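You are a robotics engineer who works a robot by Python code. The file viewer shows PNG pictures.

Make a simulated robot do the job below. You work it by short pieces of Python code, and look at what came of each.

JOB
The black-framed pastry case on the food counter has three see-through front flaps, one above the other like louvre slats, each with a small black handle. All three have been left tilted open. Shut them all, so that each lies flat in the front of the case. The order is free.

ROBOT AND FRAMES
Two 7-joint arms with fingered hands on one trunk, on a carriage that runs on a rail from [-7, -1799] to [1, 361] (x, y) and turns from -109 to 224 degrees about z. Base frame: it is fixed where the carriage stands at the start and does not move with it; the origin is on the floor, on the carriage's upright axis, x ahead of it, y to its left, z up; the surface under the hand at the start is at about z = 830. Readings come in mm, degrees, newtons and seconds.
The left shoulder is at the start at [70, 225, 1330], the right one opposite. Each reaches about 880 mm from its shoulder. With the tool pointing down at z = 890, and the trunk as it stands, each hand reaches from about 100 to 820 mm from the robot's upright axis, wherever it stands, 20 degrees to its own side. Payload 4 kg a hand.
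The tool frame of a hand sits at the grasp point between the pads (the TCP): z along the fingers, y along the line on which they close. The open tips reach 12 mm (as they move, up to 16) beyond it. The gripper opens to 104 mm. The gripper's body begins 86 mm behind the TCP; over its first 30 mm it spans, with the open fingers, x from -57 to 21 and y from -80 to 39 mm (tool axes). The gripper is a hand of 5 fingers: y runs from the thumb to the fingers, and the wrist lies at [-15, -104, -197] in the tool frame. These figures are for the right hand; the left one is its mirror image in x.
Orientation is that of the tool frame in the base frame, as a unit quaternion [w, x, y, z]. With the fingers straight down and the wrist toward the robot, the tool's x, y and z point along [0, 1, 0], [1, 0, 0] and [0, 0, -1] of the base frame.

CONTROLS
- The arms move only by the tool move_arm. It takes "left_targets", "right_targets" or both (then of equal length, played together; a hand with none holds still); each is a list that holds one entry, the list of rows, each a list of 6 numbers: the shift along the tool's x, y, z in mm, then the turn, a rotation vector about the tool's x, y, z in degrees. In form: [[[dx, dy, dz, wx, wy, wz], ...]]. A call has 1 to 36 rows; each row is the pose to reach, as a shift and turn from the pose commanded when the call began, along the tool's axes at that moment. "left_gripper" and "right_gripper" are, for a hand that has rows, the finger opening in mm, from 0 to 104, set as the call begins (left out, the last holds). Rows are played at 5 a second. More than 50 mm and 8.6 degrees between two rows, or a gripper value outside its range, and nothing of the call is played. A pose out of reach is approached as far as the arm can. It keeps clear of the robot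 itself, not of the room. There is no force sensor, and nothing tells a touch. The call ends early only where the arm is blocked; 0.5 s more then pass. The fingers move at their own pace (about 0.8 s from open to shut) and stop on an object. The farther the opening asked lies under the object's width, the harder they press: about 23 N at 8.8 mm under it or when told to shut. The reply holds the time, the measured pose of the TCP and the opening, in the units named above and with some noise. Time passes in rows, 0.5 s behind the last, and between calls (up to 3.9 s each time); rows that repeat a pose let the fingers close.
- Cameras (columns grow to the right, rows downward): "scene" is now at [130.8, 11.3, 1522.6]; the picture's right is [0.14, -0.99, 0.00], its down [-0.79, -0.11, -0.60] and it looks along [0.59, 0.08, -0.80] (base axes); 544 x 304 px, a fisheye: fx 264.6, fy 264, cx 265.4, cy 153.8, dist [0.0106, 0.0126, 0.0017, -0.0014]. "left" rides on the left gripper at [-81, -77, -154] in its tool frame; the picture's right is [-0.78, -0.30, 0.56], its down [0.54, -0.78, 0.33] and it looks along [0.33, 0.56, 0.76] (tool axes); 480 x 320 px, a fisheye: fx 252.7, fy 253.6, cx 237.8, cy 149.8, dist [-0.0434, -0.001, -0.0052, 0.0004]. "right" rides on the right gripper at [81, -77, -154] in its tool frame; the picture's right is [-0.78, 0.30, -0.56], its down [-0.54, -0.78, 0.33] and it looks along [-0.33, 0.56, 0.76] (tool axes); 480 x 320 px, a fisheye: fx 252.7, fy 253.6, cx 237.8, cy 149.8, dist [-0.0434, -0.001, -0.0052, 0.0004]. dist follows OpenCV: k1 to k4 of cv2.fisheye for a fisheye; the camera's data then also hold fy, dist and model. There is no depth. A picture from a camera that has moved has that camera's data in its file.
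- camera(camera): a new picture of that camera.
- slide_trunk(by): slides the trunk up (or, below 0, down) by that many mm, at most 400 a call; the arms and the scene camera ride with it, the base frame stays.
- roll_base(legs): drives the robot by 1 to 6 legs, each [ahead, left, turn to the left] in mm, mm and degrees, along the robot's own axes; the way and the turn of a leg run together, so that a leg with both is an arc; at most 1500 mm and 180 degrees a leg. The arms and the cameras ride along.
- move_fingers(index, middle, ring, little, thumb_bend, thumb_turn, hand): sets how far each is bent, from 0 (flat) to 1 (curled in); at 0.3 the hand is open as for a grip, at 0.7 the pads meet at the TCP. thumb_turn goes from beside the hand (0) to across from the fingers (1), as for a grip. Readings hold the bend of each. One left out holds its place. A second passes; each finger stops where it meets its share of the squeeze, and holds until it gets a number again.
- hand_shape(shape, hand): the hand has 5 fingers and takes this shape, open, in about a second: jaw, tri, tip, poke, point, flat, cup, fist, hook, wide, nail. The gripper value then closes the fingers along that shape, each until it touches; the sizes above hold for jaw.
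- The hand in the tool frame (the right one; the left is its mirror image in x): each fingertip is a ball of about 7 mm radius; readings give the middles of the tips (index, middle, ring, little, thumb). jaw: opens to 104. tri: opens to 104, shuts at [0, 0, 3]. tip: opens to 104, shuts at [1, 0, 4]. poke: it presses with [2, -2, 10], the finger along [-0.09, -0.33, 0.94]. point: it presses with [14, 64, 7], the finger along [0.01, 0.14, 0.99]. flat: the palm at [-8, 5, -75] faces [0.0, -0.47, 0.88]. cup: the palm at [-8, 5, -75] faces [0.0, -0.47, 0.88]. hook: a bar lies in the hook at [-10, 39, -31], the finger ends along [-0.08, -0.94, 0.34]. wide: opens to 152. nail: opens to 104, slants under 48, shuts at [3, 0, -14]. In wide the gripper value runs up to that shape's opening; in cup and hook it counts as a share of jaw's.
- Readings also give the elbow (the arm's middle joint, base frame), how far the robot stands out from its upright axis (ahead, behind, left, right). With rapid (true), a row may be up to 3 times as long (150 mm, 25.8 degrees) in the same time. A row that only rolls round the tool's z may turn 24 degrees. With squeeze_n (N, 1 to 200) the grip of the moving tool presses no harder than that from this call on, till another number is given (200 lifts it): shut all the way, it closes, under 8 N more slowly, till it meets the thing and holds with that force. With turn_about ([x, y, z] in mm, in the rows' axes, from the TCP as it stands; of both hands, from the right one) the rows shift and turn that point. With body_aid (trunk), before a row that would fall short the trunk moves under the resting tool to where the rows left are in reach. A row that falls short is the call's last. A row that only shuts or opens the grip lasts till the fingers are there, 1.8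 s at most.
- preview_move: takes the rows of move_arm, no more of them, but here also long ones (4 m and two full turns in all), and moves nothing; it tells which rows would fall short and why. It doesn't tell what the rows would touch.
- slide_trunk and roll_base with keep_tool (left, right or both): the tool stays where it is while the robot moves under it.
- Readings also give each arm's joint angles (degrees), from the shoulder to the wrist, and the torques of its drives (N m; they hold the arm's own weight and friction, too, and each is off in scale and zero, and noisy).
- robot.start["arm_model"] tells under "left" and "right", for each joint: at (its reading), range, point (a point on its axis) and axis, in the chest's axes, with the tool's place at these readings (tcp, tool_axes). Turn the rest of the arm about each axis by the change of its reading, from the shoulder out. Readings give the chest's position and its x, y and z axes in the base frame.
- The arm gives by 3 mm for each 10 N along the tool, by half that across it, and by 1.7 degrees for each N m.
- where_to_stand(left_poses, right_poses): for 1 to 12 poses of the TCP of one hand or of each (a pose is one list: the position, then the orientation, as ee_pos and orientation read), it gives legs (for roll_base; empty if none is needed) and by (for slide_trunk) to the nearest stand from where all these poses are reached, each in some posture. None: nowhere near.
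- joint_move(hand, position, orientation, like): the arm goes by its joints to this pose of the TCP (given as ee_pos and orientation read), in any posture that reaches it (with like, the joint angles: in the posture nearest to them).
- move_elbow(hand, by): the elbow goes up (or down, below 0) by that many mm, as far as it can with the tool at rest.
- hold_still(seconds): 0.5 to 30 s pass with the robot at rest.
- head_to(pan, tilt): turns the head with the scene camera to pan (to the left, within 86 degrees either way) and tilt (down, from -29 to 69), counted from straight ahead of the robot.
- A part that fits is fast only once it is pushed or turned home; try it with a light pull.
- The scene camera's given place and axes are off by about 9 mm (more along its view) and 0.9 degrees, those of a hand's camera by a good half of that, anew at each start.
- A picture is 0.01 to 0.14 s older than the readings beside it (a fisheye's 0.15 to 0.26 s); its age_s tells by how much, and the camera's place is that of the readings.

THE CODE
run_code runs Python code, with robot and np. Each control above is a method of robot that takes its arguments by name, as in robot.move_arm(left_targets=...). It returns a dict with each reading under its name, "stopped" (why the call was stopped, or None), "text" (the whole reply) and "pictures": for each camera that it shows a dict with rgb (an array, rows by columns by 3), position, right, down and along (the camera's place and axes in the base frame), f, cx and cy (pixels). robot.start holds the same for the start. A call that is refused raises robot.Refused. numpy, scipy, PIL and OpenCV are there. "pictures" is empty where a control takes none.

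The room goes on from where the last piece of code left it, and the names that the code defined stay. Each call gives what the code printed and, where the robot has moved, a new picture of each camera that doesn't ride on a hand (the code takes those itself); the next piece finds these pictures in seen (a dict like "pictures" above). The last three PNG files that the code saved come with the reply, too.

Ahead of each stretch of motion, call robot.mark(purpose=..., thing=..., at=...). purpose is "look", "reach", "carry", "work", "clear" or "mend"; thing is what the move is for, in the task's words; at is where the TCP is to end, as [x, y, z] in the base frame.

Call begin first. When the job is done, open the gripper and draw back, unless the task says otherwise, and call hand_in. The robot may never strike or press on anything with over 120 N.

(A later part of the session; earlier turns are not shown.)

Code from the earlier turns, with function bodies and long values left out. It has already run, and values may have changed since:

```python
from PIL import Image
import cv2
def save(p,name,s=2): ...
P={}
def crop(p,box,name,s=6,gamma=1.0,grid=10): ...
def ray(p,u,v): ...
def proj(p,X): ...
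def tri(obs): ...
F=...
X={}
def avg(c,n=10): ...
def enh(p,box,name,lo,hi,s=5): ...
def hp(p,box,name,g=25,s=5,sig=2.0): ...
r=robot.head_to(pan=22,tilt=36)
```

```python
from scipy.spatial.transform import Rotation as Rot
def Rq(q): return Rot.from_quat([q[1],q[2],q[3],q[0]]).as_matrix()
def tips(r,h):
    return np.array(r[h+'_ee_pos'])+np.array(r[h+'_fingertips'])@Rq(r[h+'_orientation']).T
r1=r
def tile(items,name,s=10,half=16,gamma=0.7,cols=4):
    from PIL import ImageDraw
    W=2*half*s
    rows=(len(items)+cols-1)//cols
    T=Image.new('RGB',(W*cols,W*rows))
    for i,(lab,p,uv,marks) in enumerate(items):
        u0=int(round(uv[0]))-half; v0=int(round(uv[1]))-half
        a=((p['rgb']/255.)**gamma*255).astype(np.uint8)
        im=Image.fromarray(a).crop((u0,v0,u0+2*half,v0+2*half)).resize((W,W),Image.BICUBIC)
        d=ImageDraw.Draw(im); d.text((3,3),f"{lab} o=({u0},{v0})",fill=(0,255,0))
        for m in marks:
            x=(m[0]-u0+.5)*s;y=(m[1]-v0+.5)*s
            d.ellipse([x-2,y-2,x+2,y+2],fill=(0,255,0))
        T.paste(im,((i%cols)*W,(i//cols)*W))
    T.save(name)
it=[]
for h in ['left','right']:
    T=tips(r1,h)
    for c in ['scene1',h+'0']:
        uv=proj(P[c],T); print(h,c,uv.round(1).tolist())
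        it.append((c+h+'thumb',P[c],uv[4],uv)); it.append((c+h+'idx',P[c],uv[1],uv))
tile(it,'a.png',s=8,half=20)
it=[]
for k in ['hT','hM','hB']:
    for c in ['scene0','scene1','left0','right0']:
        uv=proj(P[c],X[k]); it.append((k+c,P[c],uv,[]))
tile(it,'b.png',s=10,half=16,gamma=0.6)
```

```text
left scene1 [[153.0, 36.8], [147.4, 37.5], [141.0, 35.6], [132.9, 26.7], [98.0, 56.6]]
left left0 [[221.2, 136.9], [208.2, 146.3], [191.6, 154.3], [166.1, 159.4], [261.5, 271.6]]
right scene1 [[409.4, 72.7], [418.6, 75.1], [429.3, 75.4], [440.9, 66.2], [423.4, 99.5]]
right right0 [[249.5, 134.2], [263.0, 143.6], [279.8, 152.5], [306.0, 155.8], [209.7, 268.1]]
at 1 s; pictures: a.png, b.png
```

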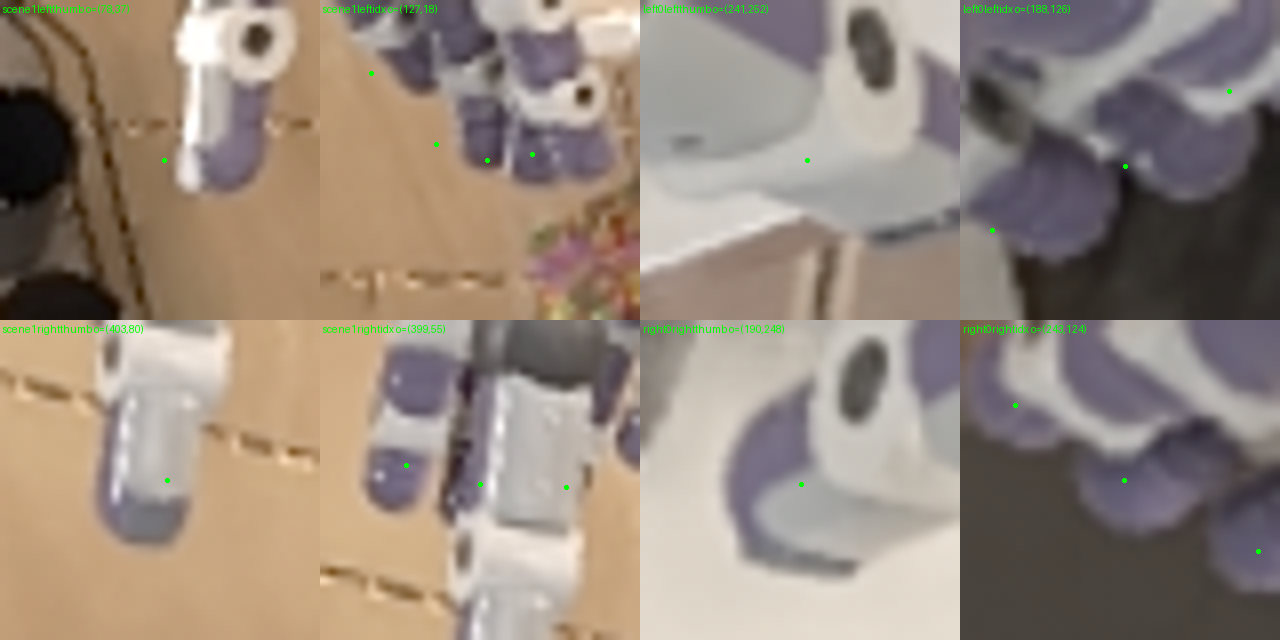

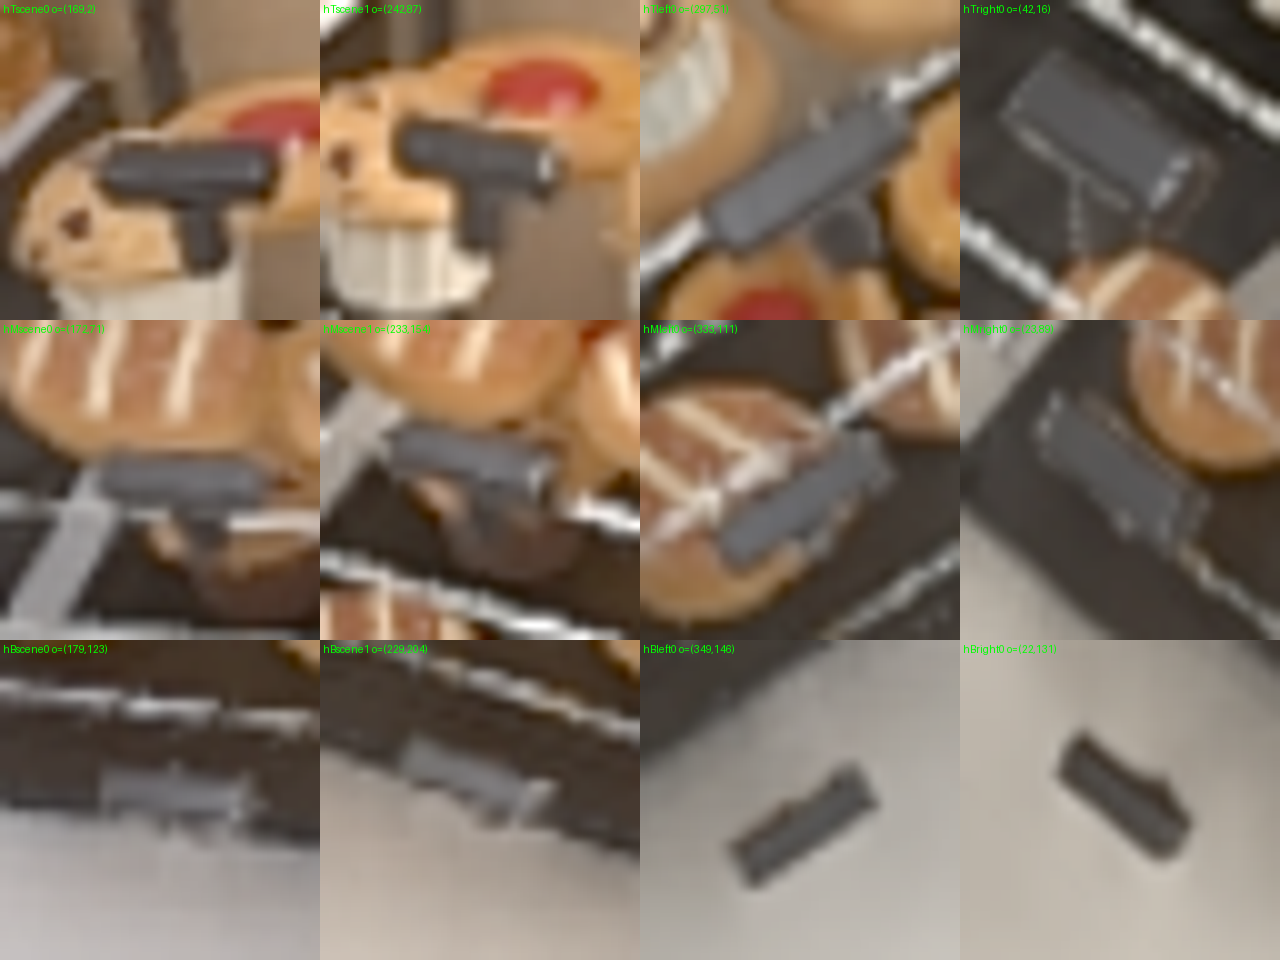

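```python
from scipy.optimize import least_squares
F['hT'].update(scene0=(187.4,18.6),scene1=(257.3,102.2),left0=(313.3,68.0),right0=(55.7,29.0))
F['hM'].update(scene0=(189.8,86.6),scene1=(247.8,167.6),left0=(349.0,128.5),right0=(38.3,103.0))
F['hB'].update(scene0=(196.0,137.7),scene1=(244.0,217.4),left0=(364.8,164.1),right0=(37.8,146.2))
for k,v in dict(TL=(228.9,86.7),TR=(323.1,103.7),ML=(220.5,138.5),MR=(310.7,161.5),BL=(218.5,180.9),BR=(300.9,206.5),cL=(208.7,206.1),cR=(311.9,241.9),tL=(216.5,78.9),tR=(344.3,101.1)).items(): F[k]['scene1']=v
F['bL']=dict(scene1=(253.9,56.5),left0=(197.1,35.9))
F['r1']=dict(scene1=(263.5,95.7),scene0=(196.2,14.2),left0=(246.3,56.1))
F['r2']=dict(scene1=(293.1,100.5),scene0=(227.3,14.2),left0=(276.5,34.5),right0=(137.1,5.1))
F['r3']=dict(left0=(306.3,14.9),right0=(169.3,25.3))
F['b1']=dict(left0=(285.7,100.1),right0=(93.1,49.3))
F['b2']=dict(left0=(308.9,83.5),right0=(116.1,64.5))
F['b3']=dict(left0=(332.7,67.7),right0=(140.9,81.7))
F['sT']=dict(scene0=(189.0,27.0),scene1=(257.5,110.0),left0=(316.9,74.5))
TL_=tips(r1,'left');TR_=tips(r1,'right')
K=[('scene1',TL_[4],(105.6,56.5),1.5),('scene1',TL_[0],(160.3,37.3),1),('scene1',TL_[1],(153.5,37.5),1),('scene1',TL_[2],(146.9,35.6),1),('scene1',TL_[3],(138.4,26.5),1),
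('scene1',TR_[4],(420.4,102.6),1.5),('scene1',TR_[0],(407.6,74.9),1),
('left0',TL_[1],(216.9,143.5),1.5),('left0',TL_[2],(199.4,150.5),1.5),('left0',TL_[4],(273,268),3),
('right0',TR_[1],(264.8,142.9),1.5),('right0',TR_[2],(281,150),1.5),('right0',TR_[4],(211.5,268),3)]
def corr(p,c):
    M=np.array([p['right'],p['down'],p['along']]).T
    q=dict(p); q['position']=np.array(p['position'])+M@c[:3]
    M2=M@Rot.from_rotvec(np.radians(c[3:])).as_matrix()
    q['right'],q['down'],q['along']=M2.T
    return q
cams=['scene','left','right']
def camof(k): return [c for c in cams if k.startswith(c)][0]
def BA(F,K,verbose=True):
    names=list(F)
    X0=np.array([tri(F[k])[0] for k in names])
    def res(z):
        C={c:z[6*i:6*i+6] for i,c in enumerate(cams)}
        Q={k:corr(P[k],C[camof(k)]) for k in P}
        out=[C['scene']/np.array([5,5,8,.6,.6,.6]),C['left']/np.array([3,3,5,.4,.4,.4]),C['right']/np.array([3,3,5,.4,.4,.4])]
        Xs=z[18:].reshape(-1,3)
        for n,x in zip(names,Xs):
            for k,uv in F[n].items(): out.append((proj(Q[k],x)-uv)/0.6)
        for k,x,uv,s in K: out.append((proj(Q[k],x)-uv)/s)
        return np.concatenate(out)
    s=least_squares(res,np.r_[np.zeros(18),X0.ravel()],loss='soft_l1')
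    z=s.x; C={c:z[6*i:6*i+6] for i,c in enumerate(cams)}
    cov=np.sqrt(np.diag(np.linalg.inv(s.jac.T@s.jac)))[18:].reshape(-1,3)
    Xs=dict(zip(names,z[18:].reshape(-1,3)))
    if verbose:
        for c in C: print(c,C[c].round(2))
        for n,sd in zip(names,cov): print(n,Xs[n].round(1),sd.round(1),[ (proj(corr(P[k],C[camof(k)]),Xs[n])-uv).round(1).tolist() for k,uv in F[n].items()])
        print([(proj(corr(P[k],C[camof(k)]),x)-uv).round(1).tolist() for k,x,uv,s in K])
    return C,Xs
C,X=BA(F,K)
Q={k:corr(P[k],C[camof(k)]) for k in P}
def line_xz(obs):
    # line along y: intersect in x-z
    A=[];b=[]
    for k,uv in obs:
        o,d=ray(Q[k],*uv); n=np.array([-d[2],d[0]]); n/=np.linalg.norm(n); A.append(n); b.append(n@o[[0,2]])
    A=np.array(A);b=np.array(b); x=np.linalg.lstsq(A,b,rcond=None)[0]; return x.round(1),(A@x-b).round(1)
print('edge B',line_xz([('left0',(388,161)),('left0',(407,148)),('right0',(4,128)),('right0',(28,149)),('right0',(63,178)),('right0',(85,193))]))
print('bar M',line_xz([('scene0',(150,57.3)),('scene0',(266,62.3)),('scene1',(214,129)),('scene1',(326,156.5)),('left0',(260,131)),('left0',(377,52)),('right0',(30,29.5)),('right0',(135,104.5))]))
print('bar B',line_xz([('scene0',(157,100.5)),('scene0',(265,109.5)),('scene1',(231,177.5)),('scene1',(316,202)),('left0',(291,160)),('left0',(390,93.5)),('right0',(24,74.5)),('right0',(115,143))]))
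```

```text
scene [  0.42  -0.65 -14.65  -0.46  -0.41  -0.78]
left [-7.61  2.69  3.78 -0.08 -0.06 -0.31]
right [ 0.01  1.71  2.39  0.08 -0.21  0.39]
hT [ 661.   275.3 1283.1] [3.1 1.6 2.5] [[-0.3, -0.1], [0.1, 0.1], [0.3, 0.1], [-0.0, -0.1]]
hM [ 600.2  275.4 1123.5] [3.4 1.9 3.9] [[-0.1, -0.2], [-0.4, 0.1], [-0.1, 0.4], [0.4, -0.0]]
hB [561.6 276.8 964.7] [3.9 2.2 6. ] [[0.2, 0.2], [0.0, -0.1], [-0.3, -0.1], [0.0, -0.1]]
TL [ 770.   417.9 1261.5] [5.8 3.  4. ] [[-0.0, -0.1], [-0.0, 0.2], [0.2, -0.1]]
TR [ 768.6  134.3 1260.3] [4.5 1.5 3.3] [[0.3, -0.4], [-0.2, 0.0], [0.0, 0.3], [-0.4, 0.1]]
ML [ 701.9  418.1 1115.5] [4.8 3.1 4.7] [[-0.1, -0.0], [-0.1, 0.0], [-0.2, 0.0], [0.6, 0.1]]
MR [ 700.   134.9 1116.4] [4.4 1.5 4.5] [[-0.2, 0.3], [0.2, 0.1], [0.3, -0.0], [-0.1, -0.4]]
BL [659.1 418.  974.6] [5.  3.5 6.5] [[-0.2, 0.0], [-0.1, -0.1], [-0.0, 0.1], [0.1, 0.0]]
BR [658.9 136.3 973.9] [4.7 1.7 6.3] [[0.1, 0.2], [-0.1, -0.2], [-0.2, 0.1], [-0.0, -0.1]]
cL [649.8 474.9 830.7] [6.1 4.8 9.7] [[0.4, -0.1], [0.1, -0.2], [-0.6, -0.5], [-0.1, 0.6]]
cR [648.9  79.7 829.9] [5.8 2.1 9.5] [[-0.4, 0.3], [0.4, -0.2], [0.4, -0.2], [-0.2, -0.0]]
tL [ 778.4  466.7 1276. ] [6.5 3.7 4.4] [[-0.2, -0.2], [-0.0, -0.2], [-0.0, 0.4]]
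tR [ 777.9   80.3 1276.4] [5.5 1.5 3.7] [[0.2, -0.1], [0.1, 0.1], [-0.4, 0.0]]
bL [1056.7  469.4 1276.7] [15.6  5.8  7.1] [[0.1, -0.1], [0.0, 0.1]]
r1 [ 977.3  392.8 1151.7] [10.9  4.   7. ] [[0.4, -0.3], [-0.1, 0.1], [0.0, 0.2]]
r2 [ 973.   275.4 1153.8] [9.2 2.9 6. ] [[0.1, 0.3], [-0.4, 0.0], [0.3, 0.0], [0.2, -0.5]]
r3 [ 976.3  160.4 1150.4] [9.7 2.3 6.9] [[-0.0, -0.0], [-0.0, 0.0]]
b1 [972.2 390.  873. ] [12.2  5.2 13.1] [[-0.1, -0.1], [-0.0, 0.1]]
b2 [978.7 277.3 867.2] [12.2  3.8 13.2] [[0.0, 0.0], [0.0, -0.0]]
b3 [979.7 160.9 864.1] [12.5  2.9 13.7] [[0.0, 0.0], [0.0, -0.0]]
sT [ 663.1  275.4 1259.9] [3.5 1.6 2.9] [[-0.1, -0.3], [0.2, 0.1], [-0.0, 0.2]]
[[0.3, -0.3], [-1.2, -0.3], [0.0, 0.1], [0.3, -0.0], [0.9, 0.2], [-0.7, -0.4], [0.3, 0.4], [-0.4, -0.8], [-0.1, 0.4], [0.1, 2.1], [-0.7, -1.1], [0.1, 0.7], [-0.6, -0.1]]
edge B (array([546.1, 907.8]), array([-0.7,  0.8,  0.9, -1.7,  0.9, -0.2]))
bar M (array([ 729.5, 1123.6]), array([-0.4,  0.9, -1. ,  0.7, -1.3,  0.3, -0. ,  0.9]))
bar B (array([687.5, 979.6]), array([ 0.3, -0.8,  0.9, -0.3,  0.1,  0.1, -0.1, -0.1]))
at 1 s; pictures: none, as the robot has not moved
```

```python
def onY(k,uv,y):
    o,d=ray(Q[k],*uv); return o+d*(y-o[1])/d[1]
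pts={}
pts['left0 R']=[onY('left0',(x/5+189.5,y/5-.5),85) for x,y in [(830,10),(900,130),(960,260),(1010,390),(1040,510),(1052,605)]]
pts['scene1 L']=[onY('scene1',(x/5+169.5,y/5+49.5),468) for x,y in [(230,160),(211,280),(195,400),(184,520),(184,640),(195,770)]]
pts['right0 L']=[onY('right0',(x/5-.5,y/5-.5),468) for x,y in [(167,10),(130,130),(103,260),(93,370),(97,460),(106,530)]]
for k in pts: print(k,np.array(pts[k])[:,[0,2]].round(0).tolist())
print('railT',line_xz([('scene0',(164,41.5)),('scene0',(266,44.7)),('scene1',(230,117)),('scene1',(328,138)),('left0',(254,107)),('left0',(354,39)),('right0',(52,13.5)),('right0',(148,78))]))
print('railM',line_xz([('scene0',(166,88.7)),('scene0',(255,95)),('scene1',(221,161.3)),('scene1',(316,188)),('left0',(286,145)),('left0',(378,83.5)),('right0',(35,63.5)),('right0',(119.5,126))]))
print('railB',line_xz([('scene0',(169,126.3)),('scene0',(257,136.5)),('scene1',(219,198.5)),('scene1',(307,227)),('left0',(340,150)),('left0',(376,125)),('right0',(46,112.5)),('right0',(104,155))]))
import matplotlib; matplotlib.use('Agg'); import matplotlib.pyplot as plt
plt.figure(figsize=(9,11))
for k in pts: a=np.array(pts[k]); plt.plot(a[:,0],a[:,2],'.-',label=k)
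for k in ['hT','hM','hB','TL','TR','ML','MR','BL','BR','cL','cR','tL','tR','sT']: plt.plot(X[k][0],X[k][2],'ko'); plt.text(X[k][0]+3,X[k][2],k)
plt.plot([729.5,687.5],[1123.6,979.6],'rx'); plt.axis('equal'); plt.grid(); plt.legend(); plt.savefig('a.png',dpi=90)
```

```text
left0 R [[773.0, 1265.0], [742.0, 1207.0], [713.0, 1136.0], [684.0, 1056.0], [663.0, 958.0], [651.0, 850.0]]
scene1 L [[774.0, 1270.0], [741.0, 1202.0], [710.0, 1132.0], [681.0, 1058.0], [660.0, 971.0], [645.0, 856.0]]
right0 L [[741.0, 1208.0], [717.0, 1146.0], [691.0, 1072.0], [671.0, 998.0], [658.0, 921.0], [649.0, 849.0]]
railT (array([ 792.7, 1142.7]), array([-0.2,  0.5,  0.7, -1.1, -0.6,  1.1, -0.4,  0.1]))
railM (array([ 726.2, 1000. ]), array([ 0.5, -0.3, -0.2,  0.2, -1.2,  0.2, -0.2,  0.9]))
railB (array([685.8, 852.8]), array([-0.5,  0.8, -0.1, -0.1,  0.7, -1.2,  0.4, -0.1]))
Traceback (most recent call last):
  File "code9", line 12, in <module>
    import matplotlib; matplotlib.use('Agg'); import matplotlib.pyplot as plt
    ^^^^^^^^^^^^^^^^^
ModuleNotFoundError: No module named 'matplotlib'
at 1 s; pictures: none, as the robot has not moved
```

```python
def Rpitch(a,yaw=0):
    a=np.radians(a)
    z=np.array([np.sin(a),0,-np.cos(a)]); x=np.array([0,1.,0]); y=np.cross(z,x)
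    return Rot.from_euler('z',yaw,degrees=True).as_matrix()@np.array([x,y,z]).T
def rows_from(p0,R0,poses):
    return [np.r_[R0.T@(np.array(p)-p0),np.degrees(Rot.from_matrix(R0.T@R).as_rotvec())].round(2).tolist() for p,R in poses]
robot.mark(purpose="reach", thing="top flap of the pastry case", at=[655,330,1295])
r=robot.hand_shape(shape='poke',hand='left')
print(r['text'])
p0=np.array(r['left_ee_pos']);R0=Rq(r['left_orientation'])
poses=[((655,330,1300),Rpitch(30)),((655,330,1270),Rpitch(30)),((715,330,1160),Rpitch(45)),((590,330,1130),Rpitch(35)),((664,330,1012),Rpitch(50)),((555,330,965),Rpitch(40)),((643,330,870),Rpitch(50)),((500,330,1000),Rpitch(45))]
pv=robot.preview_move(left_targets=[rows_from(p0,R0,poses)])
print(pv['text'])
p=robot.camera(camera='left')['pictures']['left']; save(p,'a.png',2)
```

```text
clock: 2.8
left_ee_pos: [425.2, 393.4, 1479.0]
left_orientation: [0.0, 0.707, 0.707, 0.0]
left_finger_gap: 0.0
left_shape: poke
left_bend: [0.68, 0.92, 0.92, 0.93, 1.0, 0.96]
left_fingertips: [[-1.0, 6.6, 4.6], [8.7, -3.8, -44.4], [25.2, -7.1, -50.8], [38.0, -8.0, -57.7], [-9.4, 2.6, -38.8]]
left_joint angles: [5.0, 119.4, 34.4, 97.7, 114.2, -85.7, 23.1]
left_joint torques: [6.13, 12.03, 5.95, -4.79, -0.33, 0.7, 0.02]
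left_elbow: [73.6, 516.3, 1504.4]
right_ee_pos: [518.9, -41.0, 1440.4]
right_orientation: [-0.001, 0.707, 0.707, 0.0]
right_finger_gap: 103.5
right_shape: jaw
right_bend: [0.3, 0.3, 0.3, 0.3, 0.3, 0.97]
right_fingertips: [[5.4, 57.7, 3.3], [-10.9, 58.9, 4.0], [-28.7, 59.2, 0.3], [-43.5, 57.0, -20.0], [-0.5, -59.7, 2.2]]
right_joint angles: [123.2, 22.9, -78.3, 90.9, -93.4, 100.2, -112.6]
right_joint torques: [12.52, -0.49, 5.94, -3.02, -0.62, -0.02, 0.02]
right_elbow: [334.1, -337.8, 1506.6]
trunk travel left (down, up): [-825.0, 115.0]
robot x, y, heading: [4.1, -0.0, -0.1]
stands out: [595.0, 228.0, 592.0, 2020.0]
chest position: [0.1, -0.8, 1329.9]
chest axes: [[1.0, 0.0, 0.0001], [0.0, 1.0, 0.0], [-0.0001, 0.0, 1.0]]
head pan, tilt: [22.1, 36.0]
left hand would fall short: row 5, 6, 7, 8 (row 5: joint 1, 2 at its end (1 is at the shoulder); short by 51.0 mm and 6.0 degrees; another posture of the arm reaches the last pose; with body_aid the robot looks for a place from which the rows are in reach)
left fingertips at the last pose, as now bent (base frame): [[509.0, 328.0, 1001.0], [466.0, 338.0, 1029.0], [461.0, 354.0, 1030.0], [454.0, 367.0, 1034.0], [475.0, 319.0, 1029.0]]
at 3 s; pictures: scene, a.png
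```

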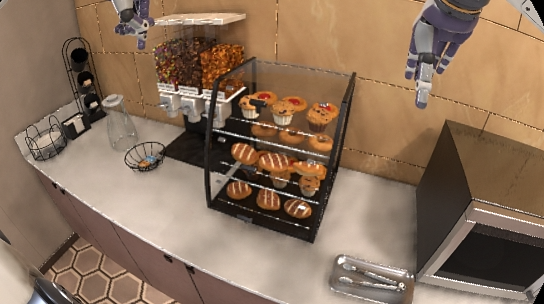

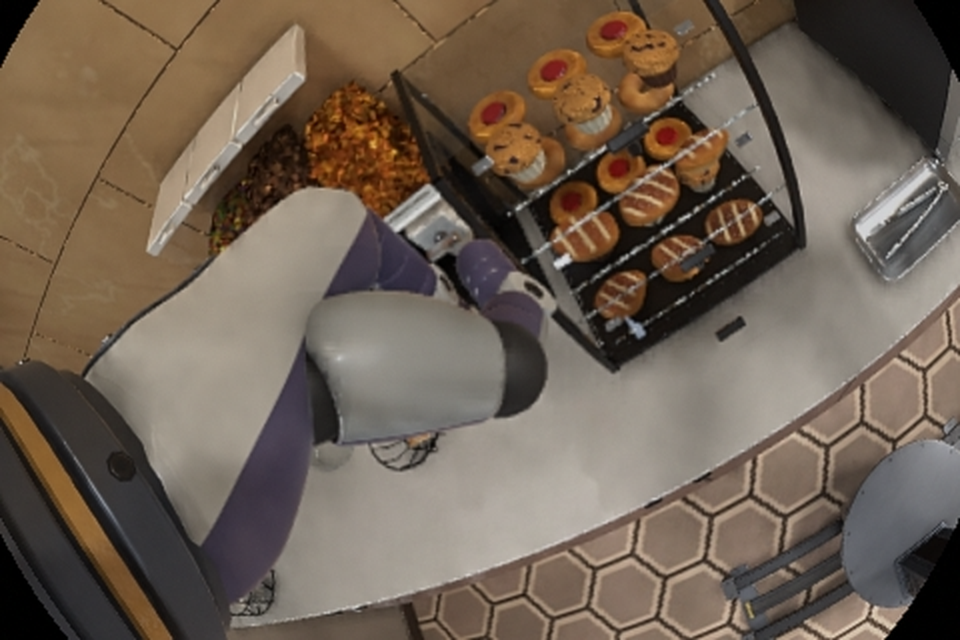

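```python
AM=robot.start['arm_model']['left']
def FK(q,chest=(0,-0.8,1330)):
    R=np.eye(3);t=np.zeros(3);pts=[]
    for i in range(7):
        a=np.array(AM['axis'][i]);p=np.array(AM['point'][i])
        pts.append(R@p+t)
        Ri=Rot.from_rotvec(a/np.linalg.norm(a)*np.radians(q[i]-AM['at'][i])).as_matrix()
        t=R@(p-Ri@p)+t; R=R@Ri
    return R@np.array(AM['tcp'])+t+chest, R@np.array(AM['tool_axes']).T, np.array(pts)+chest
rng=np.array(AM['range'])
def IK(p,R,q0,chest=(0,-0.8,1330),w=0.02,elb=None):
    def f(q):
        a,B,pts=FK(q,chest)
        o=[a-p,np.degrees(Rot.from_matrix(R.T@B).as_rotvec())*5,w*(q-q0)]
        if elb is not None: o.append(0.01*(pts[3]-elb))
        return np.concatenate(o)
    s=least_squares(f,np.clip(q0,rng[:,0]+1,rng[:,1]-1),bounds=(rng[:,0],rng[:,1]))
    a,B,pts=FK(s.x,chest); return s.x,np.linalg.norm(s.fun[:6]),pts
np.set_printoptions(suppress=True,linewidth=200)
rs=np.random.RandomState(0)
for p,R in [poses[0],poses[3],poses[6]]:
    print('pose',p)
    sols=[]
    for i in range(25):
        q0=rng[:,0]+rs.rand(7)*(rng[:,1]-rng[:,0])
        q,e,pts=IK(np.array(p),R,q0,w=0.005)
        if e<1: sols.append((q,pts[3]))
    for q,e in sorted(sols,key=lambda s:s[1][2]): print(q.round(0),e.round(0))
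for n in range(1,6):
    print(robot.preview_move(left_targets=[rows_from(p0,R0,poses[:n])])['text'])
```

```text
pose (655, 330, 1300)
[ 49.  15.  10. 107.  17. -91.  -5.] [ 331.  314. 1130.]
[ 51.   6.  17. 107.  10. -94. -14.] [ 345.  263. 1133.]
[ 48.  23.   3. 107.  23. -88.   4.] [ 315.  359. 1136.]
[  48.   27.   -0.  107. -154.   86. -172.] [ 307.  381. 1142.]
[ 57.  -8.  28. 107.  -2. -95. -29.] [ 362.  189. 1159.]
[ 49.  36.  -8. 107.  31. -82.  16.] [ 290.  423. 1162.]
[  50.   41.  -12.  107. -146.   79. -159.] [ 280.  444. 1177.]
[ 50.  43. -14. 107.  35. -78.  22.] [ 277.  451. 1183.]
[ 51.  45. -16. 107.  36. -77.  24.] [ 273.  459. 1190.]
[ 51.  46. -17. 107.  37. -76.  25.] [ 270.  465. 1195.]
[ 68. -22.  46. 107. 164.  92. 132.] [ 372.  109. 1223.]
[ 68. -22.  46. 107. 164.  92. 132.] [ 372.  109. 1223.]
[ 69. -23.  47. 107. -17. -91. -50.] [ 372.  105. 1228.]
[ 57.  54. -28. 107.  41. -70.  33.] [ 253.  494. 1230.]
[ 68.  62. -47. 107.  45. -63.  41.] [ 235.  518. 1280.]
[  80.   66.  -62.  107. -133.   58. -133.] [ 225.  527. 1312.]
[  91.   68.  -76.  107. -132.   54. -129.] [ 218.  531. 1338.]
[-66. 112.  76. 107.  49. -48.  59.] [ 207.  531. 1386.]
[ -27.  133.   19.  107. -140.   25.  -85.] [ 193.  469. 1533.]
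[ 136.  -23.  133.  107.  -48.  -53. -107.] [ 300.  105. 1551.]
[136. -23. 133. 107. 132.  53.  73.] [ 300.  105. 1551.]
[144. -15. 143. 107. 131.  45.  64.] [ 279.  146. 1587.]
[146. -12. 147. 107. 131.  41.  60.] [ 272.  163. 1598.]
[146. -12. 147. 107. 131.  41.  60.] [ 272.  163. 1598.]
pose (590, 330, 1130)
[ 11.  18.  13. 122.  22. -63.  -1.] [ 153.  333. 1018.]
[ 23. -10.  31. 122.  18. -74. -33.] [ 215.  174. 1026.]
[ 10.  26.   8. 122.  22. -60.   9.] [ 141.  378. 1034.]
[  9.  45.  -4. 122.  19. -52.  31.] [ 127.  466. 1097.]
[ 10.  50.  -7. 122.  18. -51.  38.] [ 126.  485. 1118.]
[  10.   52.   -9.  122. -163.   50. -140.] [ 126.  491. 1126.]
[  11.   56.  -13.  122. -164.   49. -134.] [ 127.  505. 1146.]
[  11.   56.  -13.  122. -164.   49. -134.] [ 127.  505. 1146.]
[ 52.  77. -67. 122.   4. -44.  82.] [ 150.  551. 1278.]
[ 64.  78. -80. 122.   3. -44.  86.] [ 154.  552. 1293.]
[ 113.  -23.  136.  122.  -15.  -78. -130.] [ 368.  104. 1442.]
[116. -20. 139. 122. 164.  77.  46.] [ 367.  120. 1459.]
[116. -20. 139. 122. 164.  77.  46.] [ 367.  120. 1459.]
[-44. 128.   8. 122. 164.  49. -41.] [ 232.  489. 1470.]
[119. -16. 143. 122. 163.  75.  41.] [ 365.  140. 1477.]
[121. -14. 145. 122. 162.  74.  38.] [ 364.  153. 1487.]
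pose (643, 330, 870)
[  6.   8.  11.  72. -53.  15.  58.] [123. 273. 997.]
[  10.   -5.   31.   72.   95.  -29. -108.] [149. 204. 999.]
[  11.   -6.   32.   72.   94.  -29. -108.] [ 151.  201. 1000.]
[   6.   25.  -15.   72. -130.  -15.  158.] [ 123.  365. 1025.]
[  6.  26. -16.  72.  51.  15. -22.] [ 124.  366. 1025.]
[  7.  27. -18.  72.  56.  16. -25.] [ 125.  372. 1028.]
[  32.  -21.   76.   72.   62.  -57. -117.] [ 248.  119. 1059.]
[ 15.  39. -42.  72. -94. -30. 142.] [ 155.  426. 1069.]
[ 33.  47. -76.  72. 106.  46. -35.] [ 208.  458. 1124.]
[ 38.  47. -86.  72. -70. -49. 147.] [ 223.  460. 1137.]
every row is in reach
left fingertips at the last pose, as now bent (base frame): [[664.0, 328.0, 1299.0], [630.0, 338.0, 1337.0], [625.0, 354.0, 1340.0], [619.0, 367.0, 1346.0], [638.0, 319.0, 1335.0]]
every row is in reach
left fingertips at the last pose, as now bent (base frame): [[664.0, 328.0, 1269.0], [630.0, 338.0, 1307.0], [625.0, 354.0, 1310.0], [619.0, 367.0, 1316.0], [638.0, 319.0, 1305.0]]
every row is in reach
left fingertips at the last pose, as now bent (base frame): [[724.0, 328.0, 1161.0], [681.0, 338.0, 1189.0], [676.0, 354.0, 1190.0], [668.0, 367.0, 1195.0], [690.0, 319.0, 1189.0]]
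every row is in reach
left fingertips at the last pose, as now bent (base frame): [[599.0, 328.0, 1129.0], [562.0, 338.0, 1164.0], [556.0, 354.0, 1167.0], [550.0, 367.0, 1172.0], [570.0, 319.0, 1163.0]]
left hand would fall short: row 5 (row 5: joint 1, 2 at its end (1 is at the shoulder); short by 51.0 mm and 6.0 degrees; another posture of the arm reaches the last pose; with body_aid the robot looks for a place from which the rows are in reach)
left fingertips at the last pose, as now bent (base frame): [[673.0, 328.0, 1013.0], [628.0, 338.0, 1038.0], [622.0, 354.0, 1039.0], [615.0, 367.0, 1042.0], [636.0, 319.0, 1038.0]]
at 3 s; pictures: scene
```

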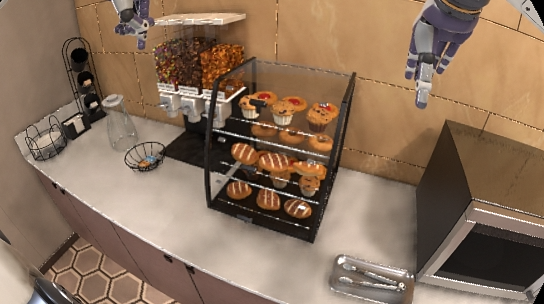

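```python
qs=np.array(r['left_joint angles'])
for tgt,pit in [((635,330,1335),25),((645,330,1320),25)]:
  for like in ([55,50,-22,107,39,-73,29],[68,62,-47,107,45,-63,41]):
    qe,e,pts=IK(np.array(tgt,float),Rpitch(pit),np.array(like,float))
    print(tgt,qe.round(0),e.round(2),pts[3].round(0))
    for s in np.linspace(0,1,9):
        a,B,pts=FK(qs+(qe-qs)*s); print('  ',a.round(0),B[:,2].round(2),pts[3].round(0),pts[5].round(0))
```

```text
(635, 330, 1335) [ 62.  50. -23. 106.  45. -84.  27.] 0.0 [ 278.  478. 1239.]
   [ 426.  391. 1479.] [ 0.  0. -1.] [  71.  515. 1508.] [ 321.  406. 1676.]
   [ 429.  450. 1452.] [ 0.06 -0.03 -1.  ] [  60.  539. 1459.] [ 312.  460. 1643.]
   [ 439.  491. 1417.] [ 0.11 -0.06 -0.99] [  62.  555. 1409.] [ 313.  499. 1601.]
   [ 458.  512. 1378.] [ 0.15 -0.08 -0.99] [  77.  563. 1360.] [ 325.  519. 1558.]
   [ 487.  511. 1343.] [ 0.18 -0.09 -0.98] [ 103.  563. 1315.] [ 348.  519. 1519.]
   [ 523.  491. 1318.] [ 0.22 -0.08 -0.97] [ 140.  554. 1279.] [ 377.  501. 1488.]
   [ 564.  452. 1307.] [ 0.27 -0.07 -0.96] [ 183.  536. 1253.] [ 409.  464. 1469.]
   [ 603.  398. 1312.] [ 0.33 -0.04 -0.94] [ 231.  511. 1240.] [ 438.  411. 1463.]
   [ 635.  330. 1335.] [ 0.42 -0.   -0.91] [ 278.  478. 1239.] [ 457.  345. 1470.]
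(635, 330, 1335) [ 75.  61. -45. 106.  53. -73.  37.] 0.0 [ 245.  514. 1298.]
   [ 426.  391. 1479.] [ 0.  0. -1.] [  71.  515. 1508.] [ 321.  406. 1676.]
   [ 429.  450. 1454.] [ 0.06 -0.04 -1.  ] [  55.  536. 1466.] [ 311.  460. 1643.]
   [ 439.  490. 1419.] [ 0.12 -0.08 -0.99] [  53.  552. 1422.] [ 312.  498. 1603.]
   [ 458.  510. 1382.] [ 0.16 -0.1  -0.98] [  63.  561. 1379.] [ 324.  518. 1561.]
   [ 488.  509. 1348.] [ 0.19 -0.12 -0.97] [  86.  564. 1342.] [ 347.  518. 1522.]
   [ 524.  488. 1324.] [ 0.23 -0.11 -0.97] [ 119.  561. 1313.] [ 377.  498. 1492.]
   [ 565.  449. 1313.] [ 0.27 -0.09 -0.96] [ 158.  551. 1295.] [ 409.  461. 1474.]
   [ 603.  395. 1317.] [ 0.34 -0.05 -0.94] [ 202.  536. 1290.] [ 438.  409. 1467.]
   [ 635.  330. 1335.] [ 0.42 -0.   -0.91] [ 245.  514. 1298.] [ 457.  345. 1470.]
(645, 330, 1320) [ 60.  49. -24. 105.  43. -81.  27.] 0.0 [ 277.  476. 1232.]
   [ 426.  391. 1479.] [ 0.  0. -1.] [  71.  515. 1508.] [ 321.  406. 1676.]
   [ 431.  451. 1452.] [ 0.06 -0.03 -1.  ] [  61.  539. 1459.] [ 313.  461. 1641.]
   [ 442.  493. 1415.] [ 0.11 -0.06 -0.99] [  63.  556. 1408.] [ 315.  501. 1599.]
   [ 462.  515. 1375.] [ 0.15 -0.08 -0.99] [  78.  563. 1359.] [ 329.  521. 1554.]
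   [ 492.  515. 1338.] [ 0.18 -0.09 -0.98] [ 104.  563. 1314.] [ 352.  522. 1512.]
   [ 529.  494. 1310.] [ 0.22 -0.08 -0.97] [ 140.  553. 1276.] [ 383.  503. 1479.]
   [ 571.  455. 1296.] [ 0.27 -0.07 -0.96] [ 183.  535. 1249.] [ 416.  466. 1458.]
   [ 611.  400. 1299.] [ 0.33 -0.04 -0.94] [ 230.  509. 1234.] [ 446.  412. 1450.]
   [ 645.  330. 1320.] [ 0.42 -0.   -0.91] [ 277.  476. 1232.] [ 467.  345. 1455.]
(645, 330, 1320) [ 74.  60. -46. 105.  51. -71.  37.] 0.0 [ 247.  513. 1293.]
   [ 426.  391. 1479.] [ 0.  0. -1.] [  71.  515. 1508.] [ 321.  406. 1676.]
   [ 431.  451. 1453.] [ 0.07 -0.04 -1.  ] [  56.  536. 1466.] [ 313.  461. 1642.]
   [ 442.  493. 1417.] [ 0.12 -0.08 -0.99] [  54.  552. 1421.] [ 314.  500. 1601.]
   [ 463.  514. 1378.] [ 0.16 -0.1  -0.98] [  64.  561. 1378.] [ 328.  520. 1556.]
   [ 493.  513. 1342.] [ 0.19 -0.12 -0.97] [  87.  564. 1341.] [ 352.  520. 1516.]
   [ 531.  492. 1315.] [ 0.23 -0.11 -0.97] [ 120.  561. 1311.] [ 383.  501. 1483.]
   [ 572.  452. 1302.] [ 0.27 -0.09 -0.96] [ 160.  551. 1292.] [ 417.  463. 1463.]
   [ 612.  397. 1304.] [ 0.34 -0.05 -0.94] [ 203.  535. 1286.] [ 446.  410. 1454.]
   [ 645.  330. 1320.] [ 0.42 -0.   -0.91] [ 247.  513. 1293.] [ 467.  345. 1455.]
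at 3 s; pictures: none, as the robot has not moved
```

```python
def quat(R):
    q=Rot.from_matrix(R).as_quat(); return [float(q[3]),float(q[0]),float(q[1]),float(q[2])]
def brief(r):
    for k in ['stopped','clock','left_ee_pos','left_orientation','left_bend','left_fingertips','left_joint angles','left_joint torques','left_elbow','chest position','robot x, y, heading']: print(k,r[k])
robot.mark(purpose="reach", thing="top flap of the pastry case", at=[635,330,1335])
r=robot.joint_move(hand='left',position=[635,330,1335],orientation=quat(Rpitch(28)),like=[60,50,-23,107,42,-80,28])
brief(r)
r2=r
P['left2']=avg('left',16); P['scene2']=avg('scene',4)
Q={k:corr(P[k],C[camof(k)]) for k in P}
save(P['left2'],'a.png',3)
for k in X: print(k,proj(Q['left2'],X[k]).round(1),proj(Q['scene2'],X[k]).round(1))
```

```text
stopped None
clock 7.3
left_ee_pos [635.0, 330.4, 1336.3]
left_orientation [0.173, 0.687, 0.685, 0.171]
left_bend [0.71, 0.93, 0.95, 0.96, 1.0, 1.0]
left_fingertips [[-1.5, -0.1, 3.2], [8.6, -3.4, -46.9], [24.7, -7.1, -55.3], [36.8, -8.7, -61.8], [-6.1, -3.6, -40.4]]
left_joint angles [122.8, 67.8, -106.9, 108.2, 57.9, -51.5, 53.9]
left_joint torques [11.95, -5.41, 7.89, -2.71, -0.65, 0.73, 0.12]
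left_elbow [196.3, 533.5, 1405.2]
chest position [0.2, -0.8, 1329.5]
robot x, y, heading [4.1, -0.0, -0.1]
hT [330.3 179.8] [257.4 102. ]
hM [388.2 287.4] [248.3 167.5]
hB [404.8 325.1] [244.1 217.3]
TL [226.2 190.8] [229.2  86.6]
TR [398.   79.3] [322.8 103.7]
ML [284.7 271.2] [221.2 138.5]
MR [442.6 179.1] [310.7 161.1]
BL [322.9 311.8] [218.7 180.9]
BR [452.8 239.6] [301.  206.4]
cL [323.9 332.4] [208.7 206.6]
cR [468.1 252.8] [311.8 241.8]
tL [195.8 196.1] [216.6  79.3]
tR [416.2  48.7] [344.  101.1]
bL [211.2 118.7] [254.1  56.4]
r1 [269.8 153.7] [263.9  95.4]
r2 [313.  125.4] [293.3 100.7]
r3 [355.4  97.6] [324.3 107.4]
b1 [323.7 217.5] [263.8 155.3]
b2 [357.  197.6] [288.9 161.9]
b3 [390.1 176.6] [315.4 169.2]
sT [339.4 193.1] [257.8 110.1]
at 7 s; pictures: scene, a.png
```

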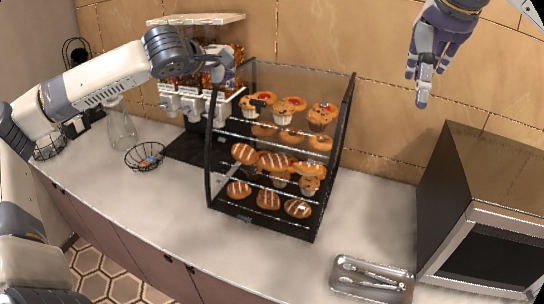

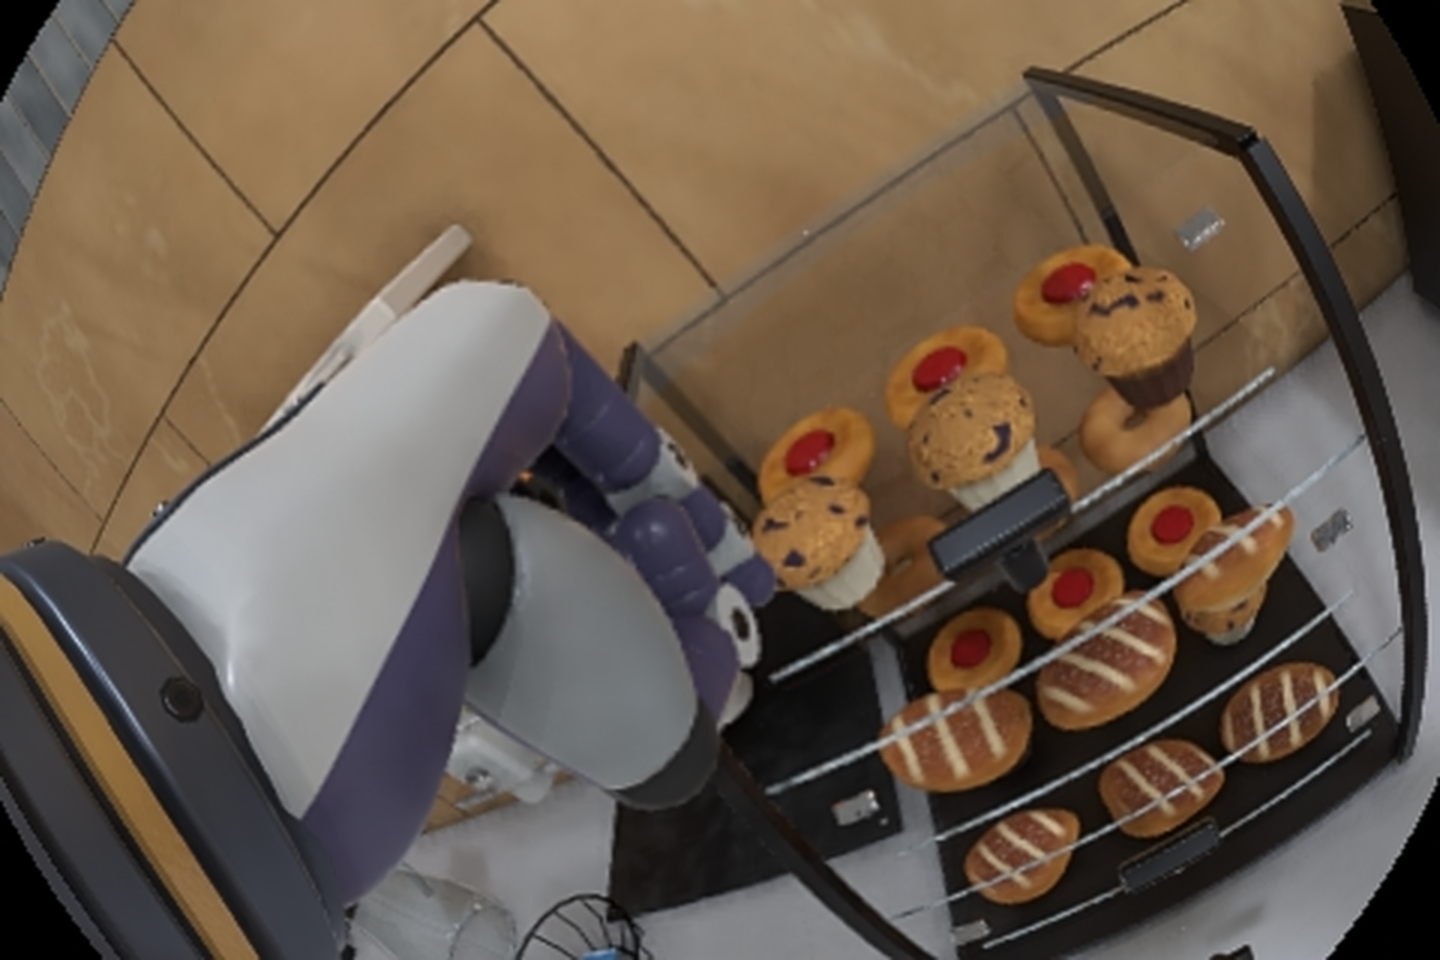

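```python
for k,v in dict(hT=(332.8,174.5),hM=(389.5,285.2),TR=(399.2,75.8),ML=(284.8,268.8),MR=(443.5,176.2),BL=(323.2,309.8),BR=(453.8,237.5),cR=(467.8,251.8),tR=(416.2,46.2),bL=(210.5,114.5),r1=(269.5,150.2),r2=(312.8,122.2),r3=(355.8,93.8),b1=(322.8,215.5),b2=(357.2,195.5),b3=(390.5,174.2),sT=(341.5,190.2)).items(): F[k]['left2']=v
K.append(('left2',tips(r2,'left')[0],(250.2,192.8),1.5))
C,X=BA(F,K)
Q={k:corr(P[k],C[camof(k)]) for k in P}
crop(P['left2'],(230,130,400,260),'a.png',7,0.7)
hp(P['left2'],(230,30,480,320),'b.png',30,4)
crop(P['left2'],(360,40,480,260),'c.png',6,0.7)
```

```text
scene [ -1.09   3.51 -14.5    0.12  -0.17  -0.72]
left [-9.09  5.9   1.94  0.5   0.08 -0.26]
right [-0.34  3.07  2.16  0.26 -0.07  0.62]
hT [ 659.2  272.3 1287.1] [2.5 1.3 1.9] [[0.1, -0.3], [0.8, -0.3], [0.3, 0.3], [0.3, -0.2], [-0.5, 0.4]]
hM [ 600.1  273.9 1127.1] [2.5 1.3 2.7] [[-0.3, -0.2], [-0.5, 0.0], [-0.3, 0.6], [0.4, 0.2], [0.0, -0.2]]
hB [562.5 274.9 969.9] [3.2 2.  4.5] [[-0.1, 0.1], [-0.2, -0.4], [-0.3, 0.1], [0.1, 0.1]]
TL [ 768.6  415.1 1266.3] [4.2 2.3 2.8] [[0.0, -0.1], [-0.0, 0.1], [0.1, 0.1]]
TR [ 763.8  131.8 1266.4] [3.2 1.1 1.9] [[0.4, -0.5], [0.4, 0.1], [-0.0, 0.6], [-0.2, -0.0], [-0.6, 0.0]]
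ML [ 702.8  415.6 1120. ] [3.5 2.4 3.5] [[-0.1, -0.2], [-0.4, -0.2], [-0.1, -0.2], [0.7, 0.2], [0.2, 0.5]]
MR [ 697.8  133.2 1122.5] [3.1 1.2 2.9] [[-0.3, 0.2], [0.1, 0.0], [0.3, 0.3], [0.0, -0.4], [-0.1, -0.0]]
BL [661.2 415.5 979.5] [3.8 2.6 4.7] [[-0.3, -0.1], [-0.5, -0.3], [0.2, -0.1], [0.3, 0.2], [0.2, 0.6]]
BR [657.7 134.7 980.9] [3.5 1.4 4. ] [[-0.2, 0.1], [-0.3, -0.3], [-0.2, 0.5], [0.1, -0.0], [-0.1, -0.1]]
cL [651.  470.6 838.8] [4.8 3.8 7.3] [[0.1, -0.2], [0.0, -0.2], [-0.6, -0.3], [0.0, 0.9]]
cR [649.3  79.8 836.7] [4.5 1.8 6.5] [[-1.0, 0.4], [-0.4, -0.0], [0.2, -0.0], [-0.3, 0.1], [0.6, -0.5]]
tL [ 777.1  463.7 1280.7] [4.8 2.8 3.3] [[-0.2, -0.2], [-0.0, -0.2], [-0.1, 0.7]]
tR [ 773.9   78.8 1281.4] [3.2 1.1 1.7] [[0.1, 0.1], [0.1, 0.3], [-0.4, -0.0], [-0.1, -0.1]]
bL [1048.1  461.3 1287.8] [8.8 3.8 3.9] [[0.3, -0.4], [0.1, -0.6], [-0.1, 1.9]]
r1 [ 972.8  387.1 1161.5] [7.8 2.8 4.6] [[0.6, -0.4], [0.0, -0.2], [-0.0, -0.2], [-0.0, 1.4]]
r2 [ 966.1  270.8 1164.5] [6.8 2.  4.1] [[0.2, 0.1], [-0.5, -0.2], [0.5, -0.2], [0.4, -0.8], [0.1, 1.0]]
r3 [ 963.3  156.6 1165.5] [6.8 1.6 4.3] [[0.6, -0.5], [0.1, -0.4], [-0.1, 0.5]]
b1 [966.4 383.9 890.1] [ 9.7  4.  10.9] [[-0.4, -0.4], [-0.0, -0.4], [0.7, 0.6]]
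b2 [970.6 271.8 885.7] [9.1 2.4 9.8] [[0.0, -0.3], [0.1, -0.2], [0.1, 0.4]]
b3 [969.1 157.4 885. ] [8.7 2.1 9.3] [[0.1, -0.4], [0.1, -0.1], [0.1, 0.4]]
sT [ 660.4  273.  1263.7] [2.9 1.2 2.4] [[-0.1, -0.1], [0.1, 0.4], [0.6, 0.4], [-0.3, -0.2]]
[[0.5, -0.6], [-1.2, 0.1], [0.0, 0.5], [0.3, 0.4], [1.0, 0.7], [-1.1, -1.2], [-0.4, 0.4], [0.8, -1.8], [1.2, -0.6], [1.7, -0.8], [-1.0, -1.9], [-0.2, -0.2], [-0.3, -1.0], [-0.9, 0.9]]
at 7 s; pictures: a.png, b.png, c.png
```

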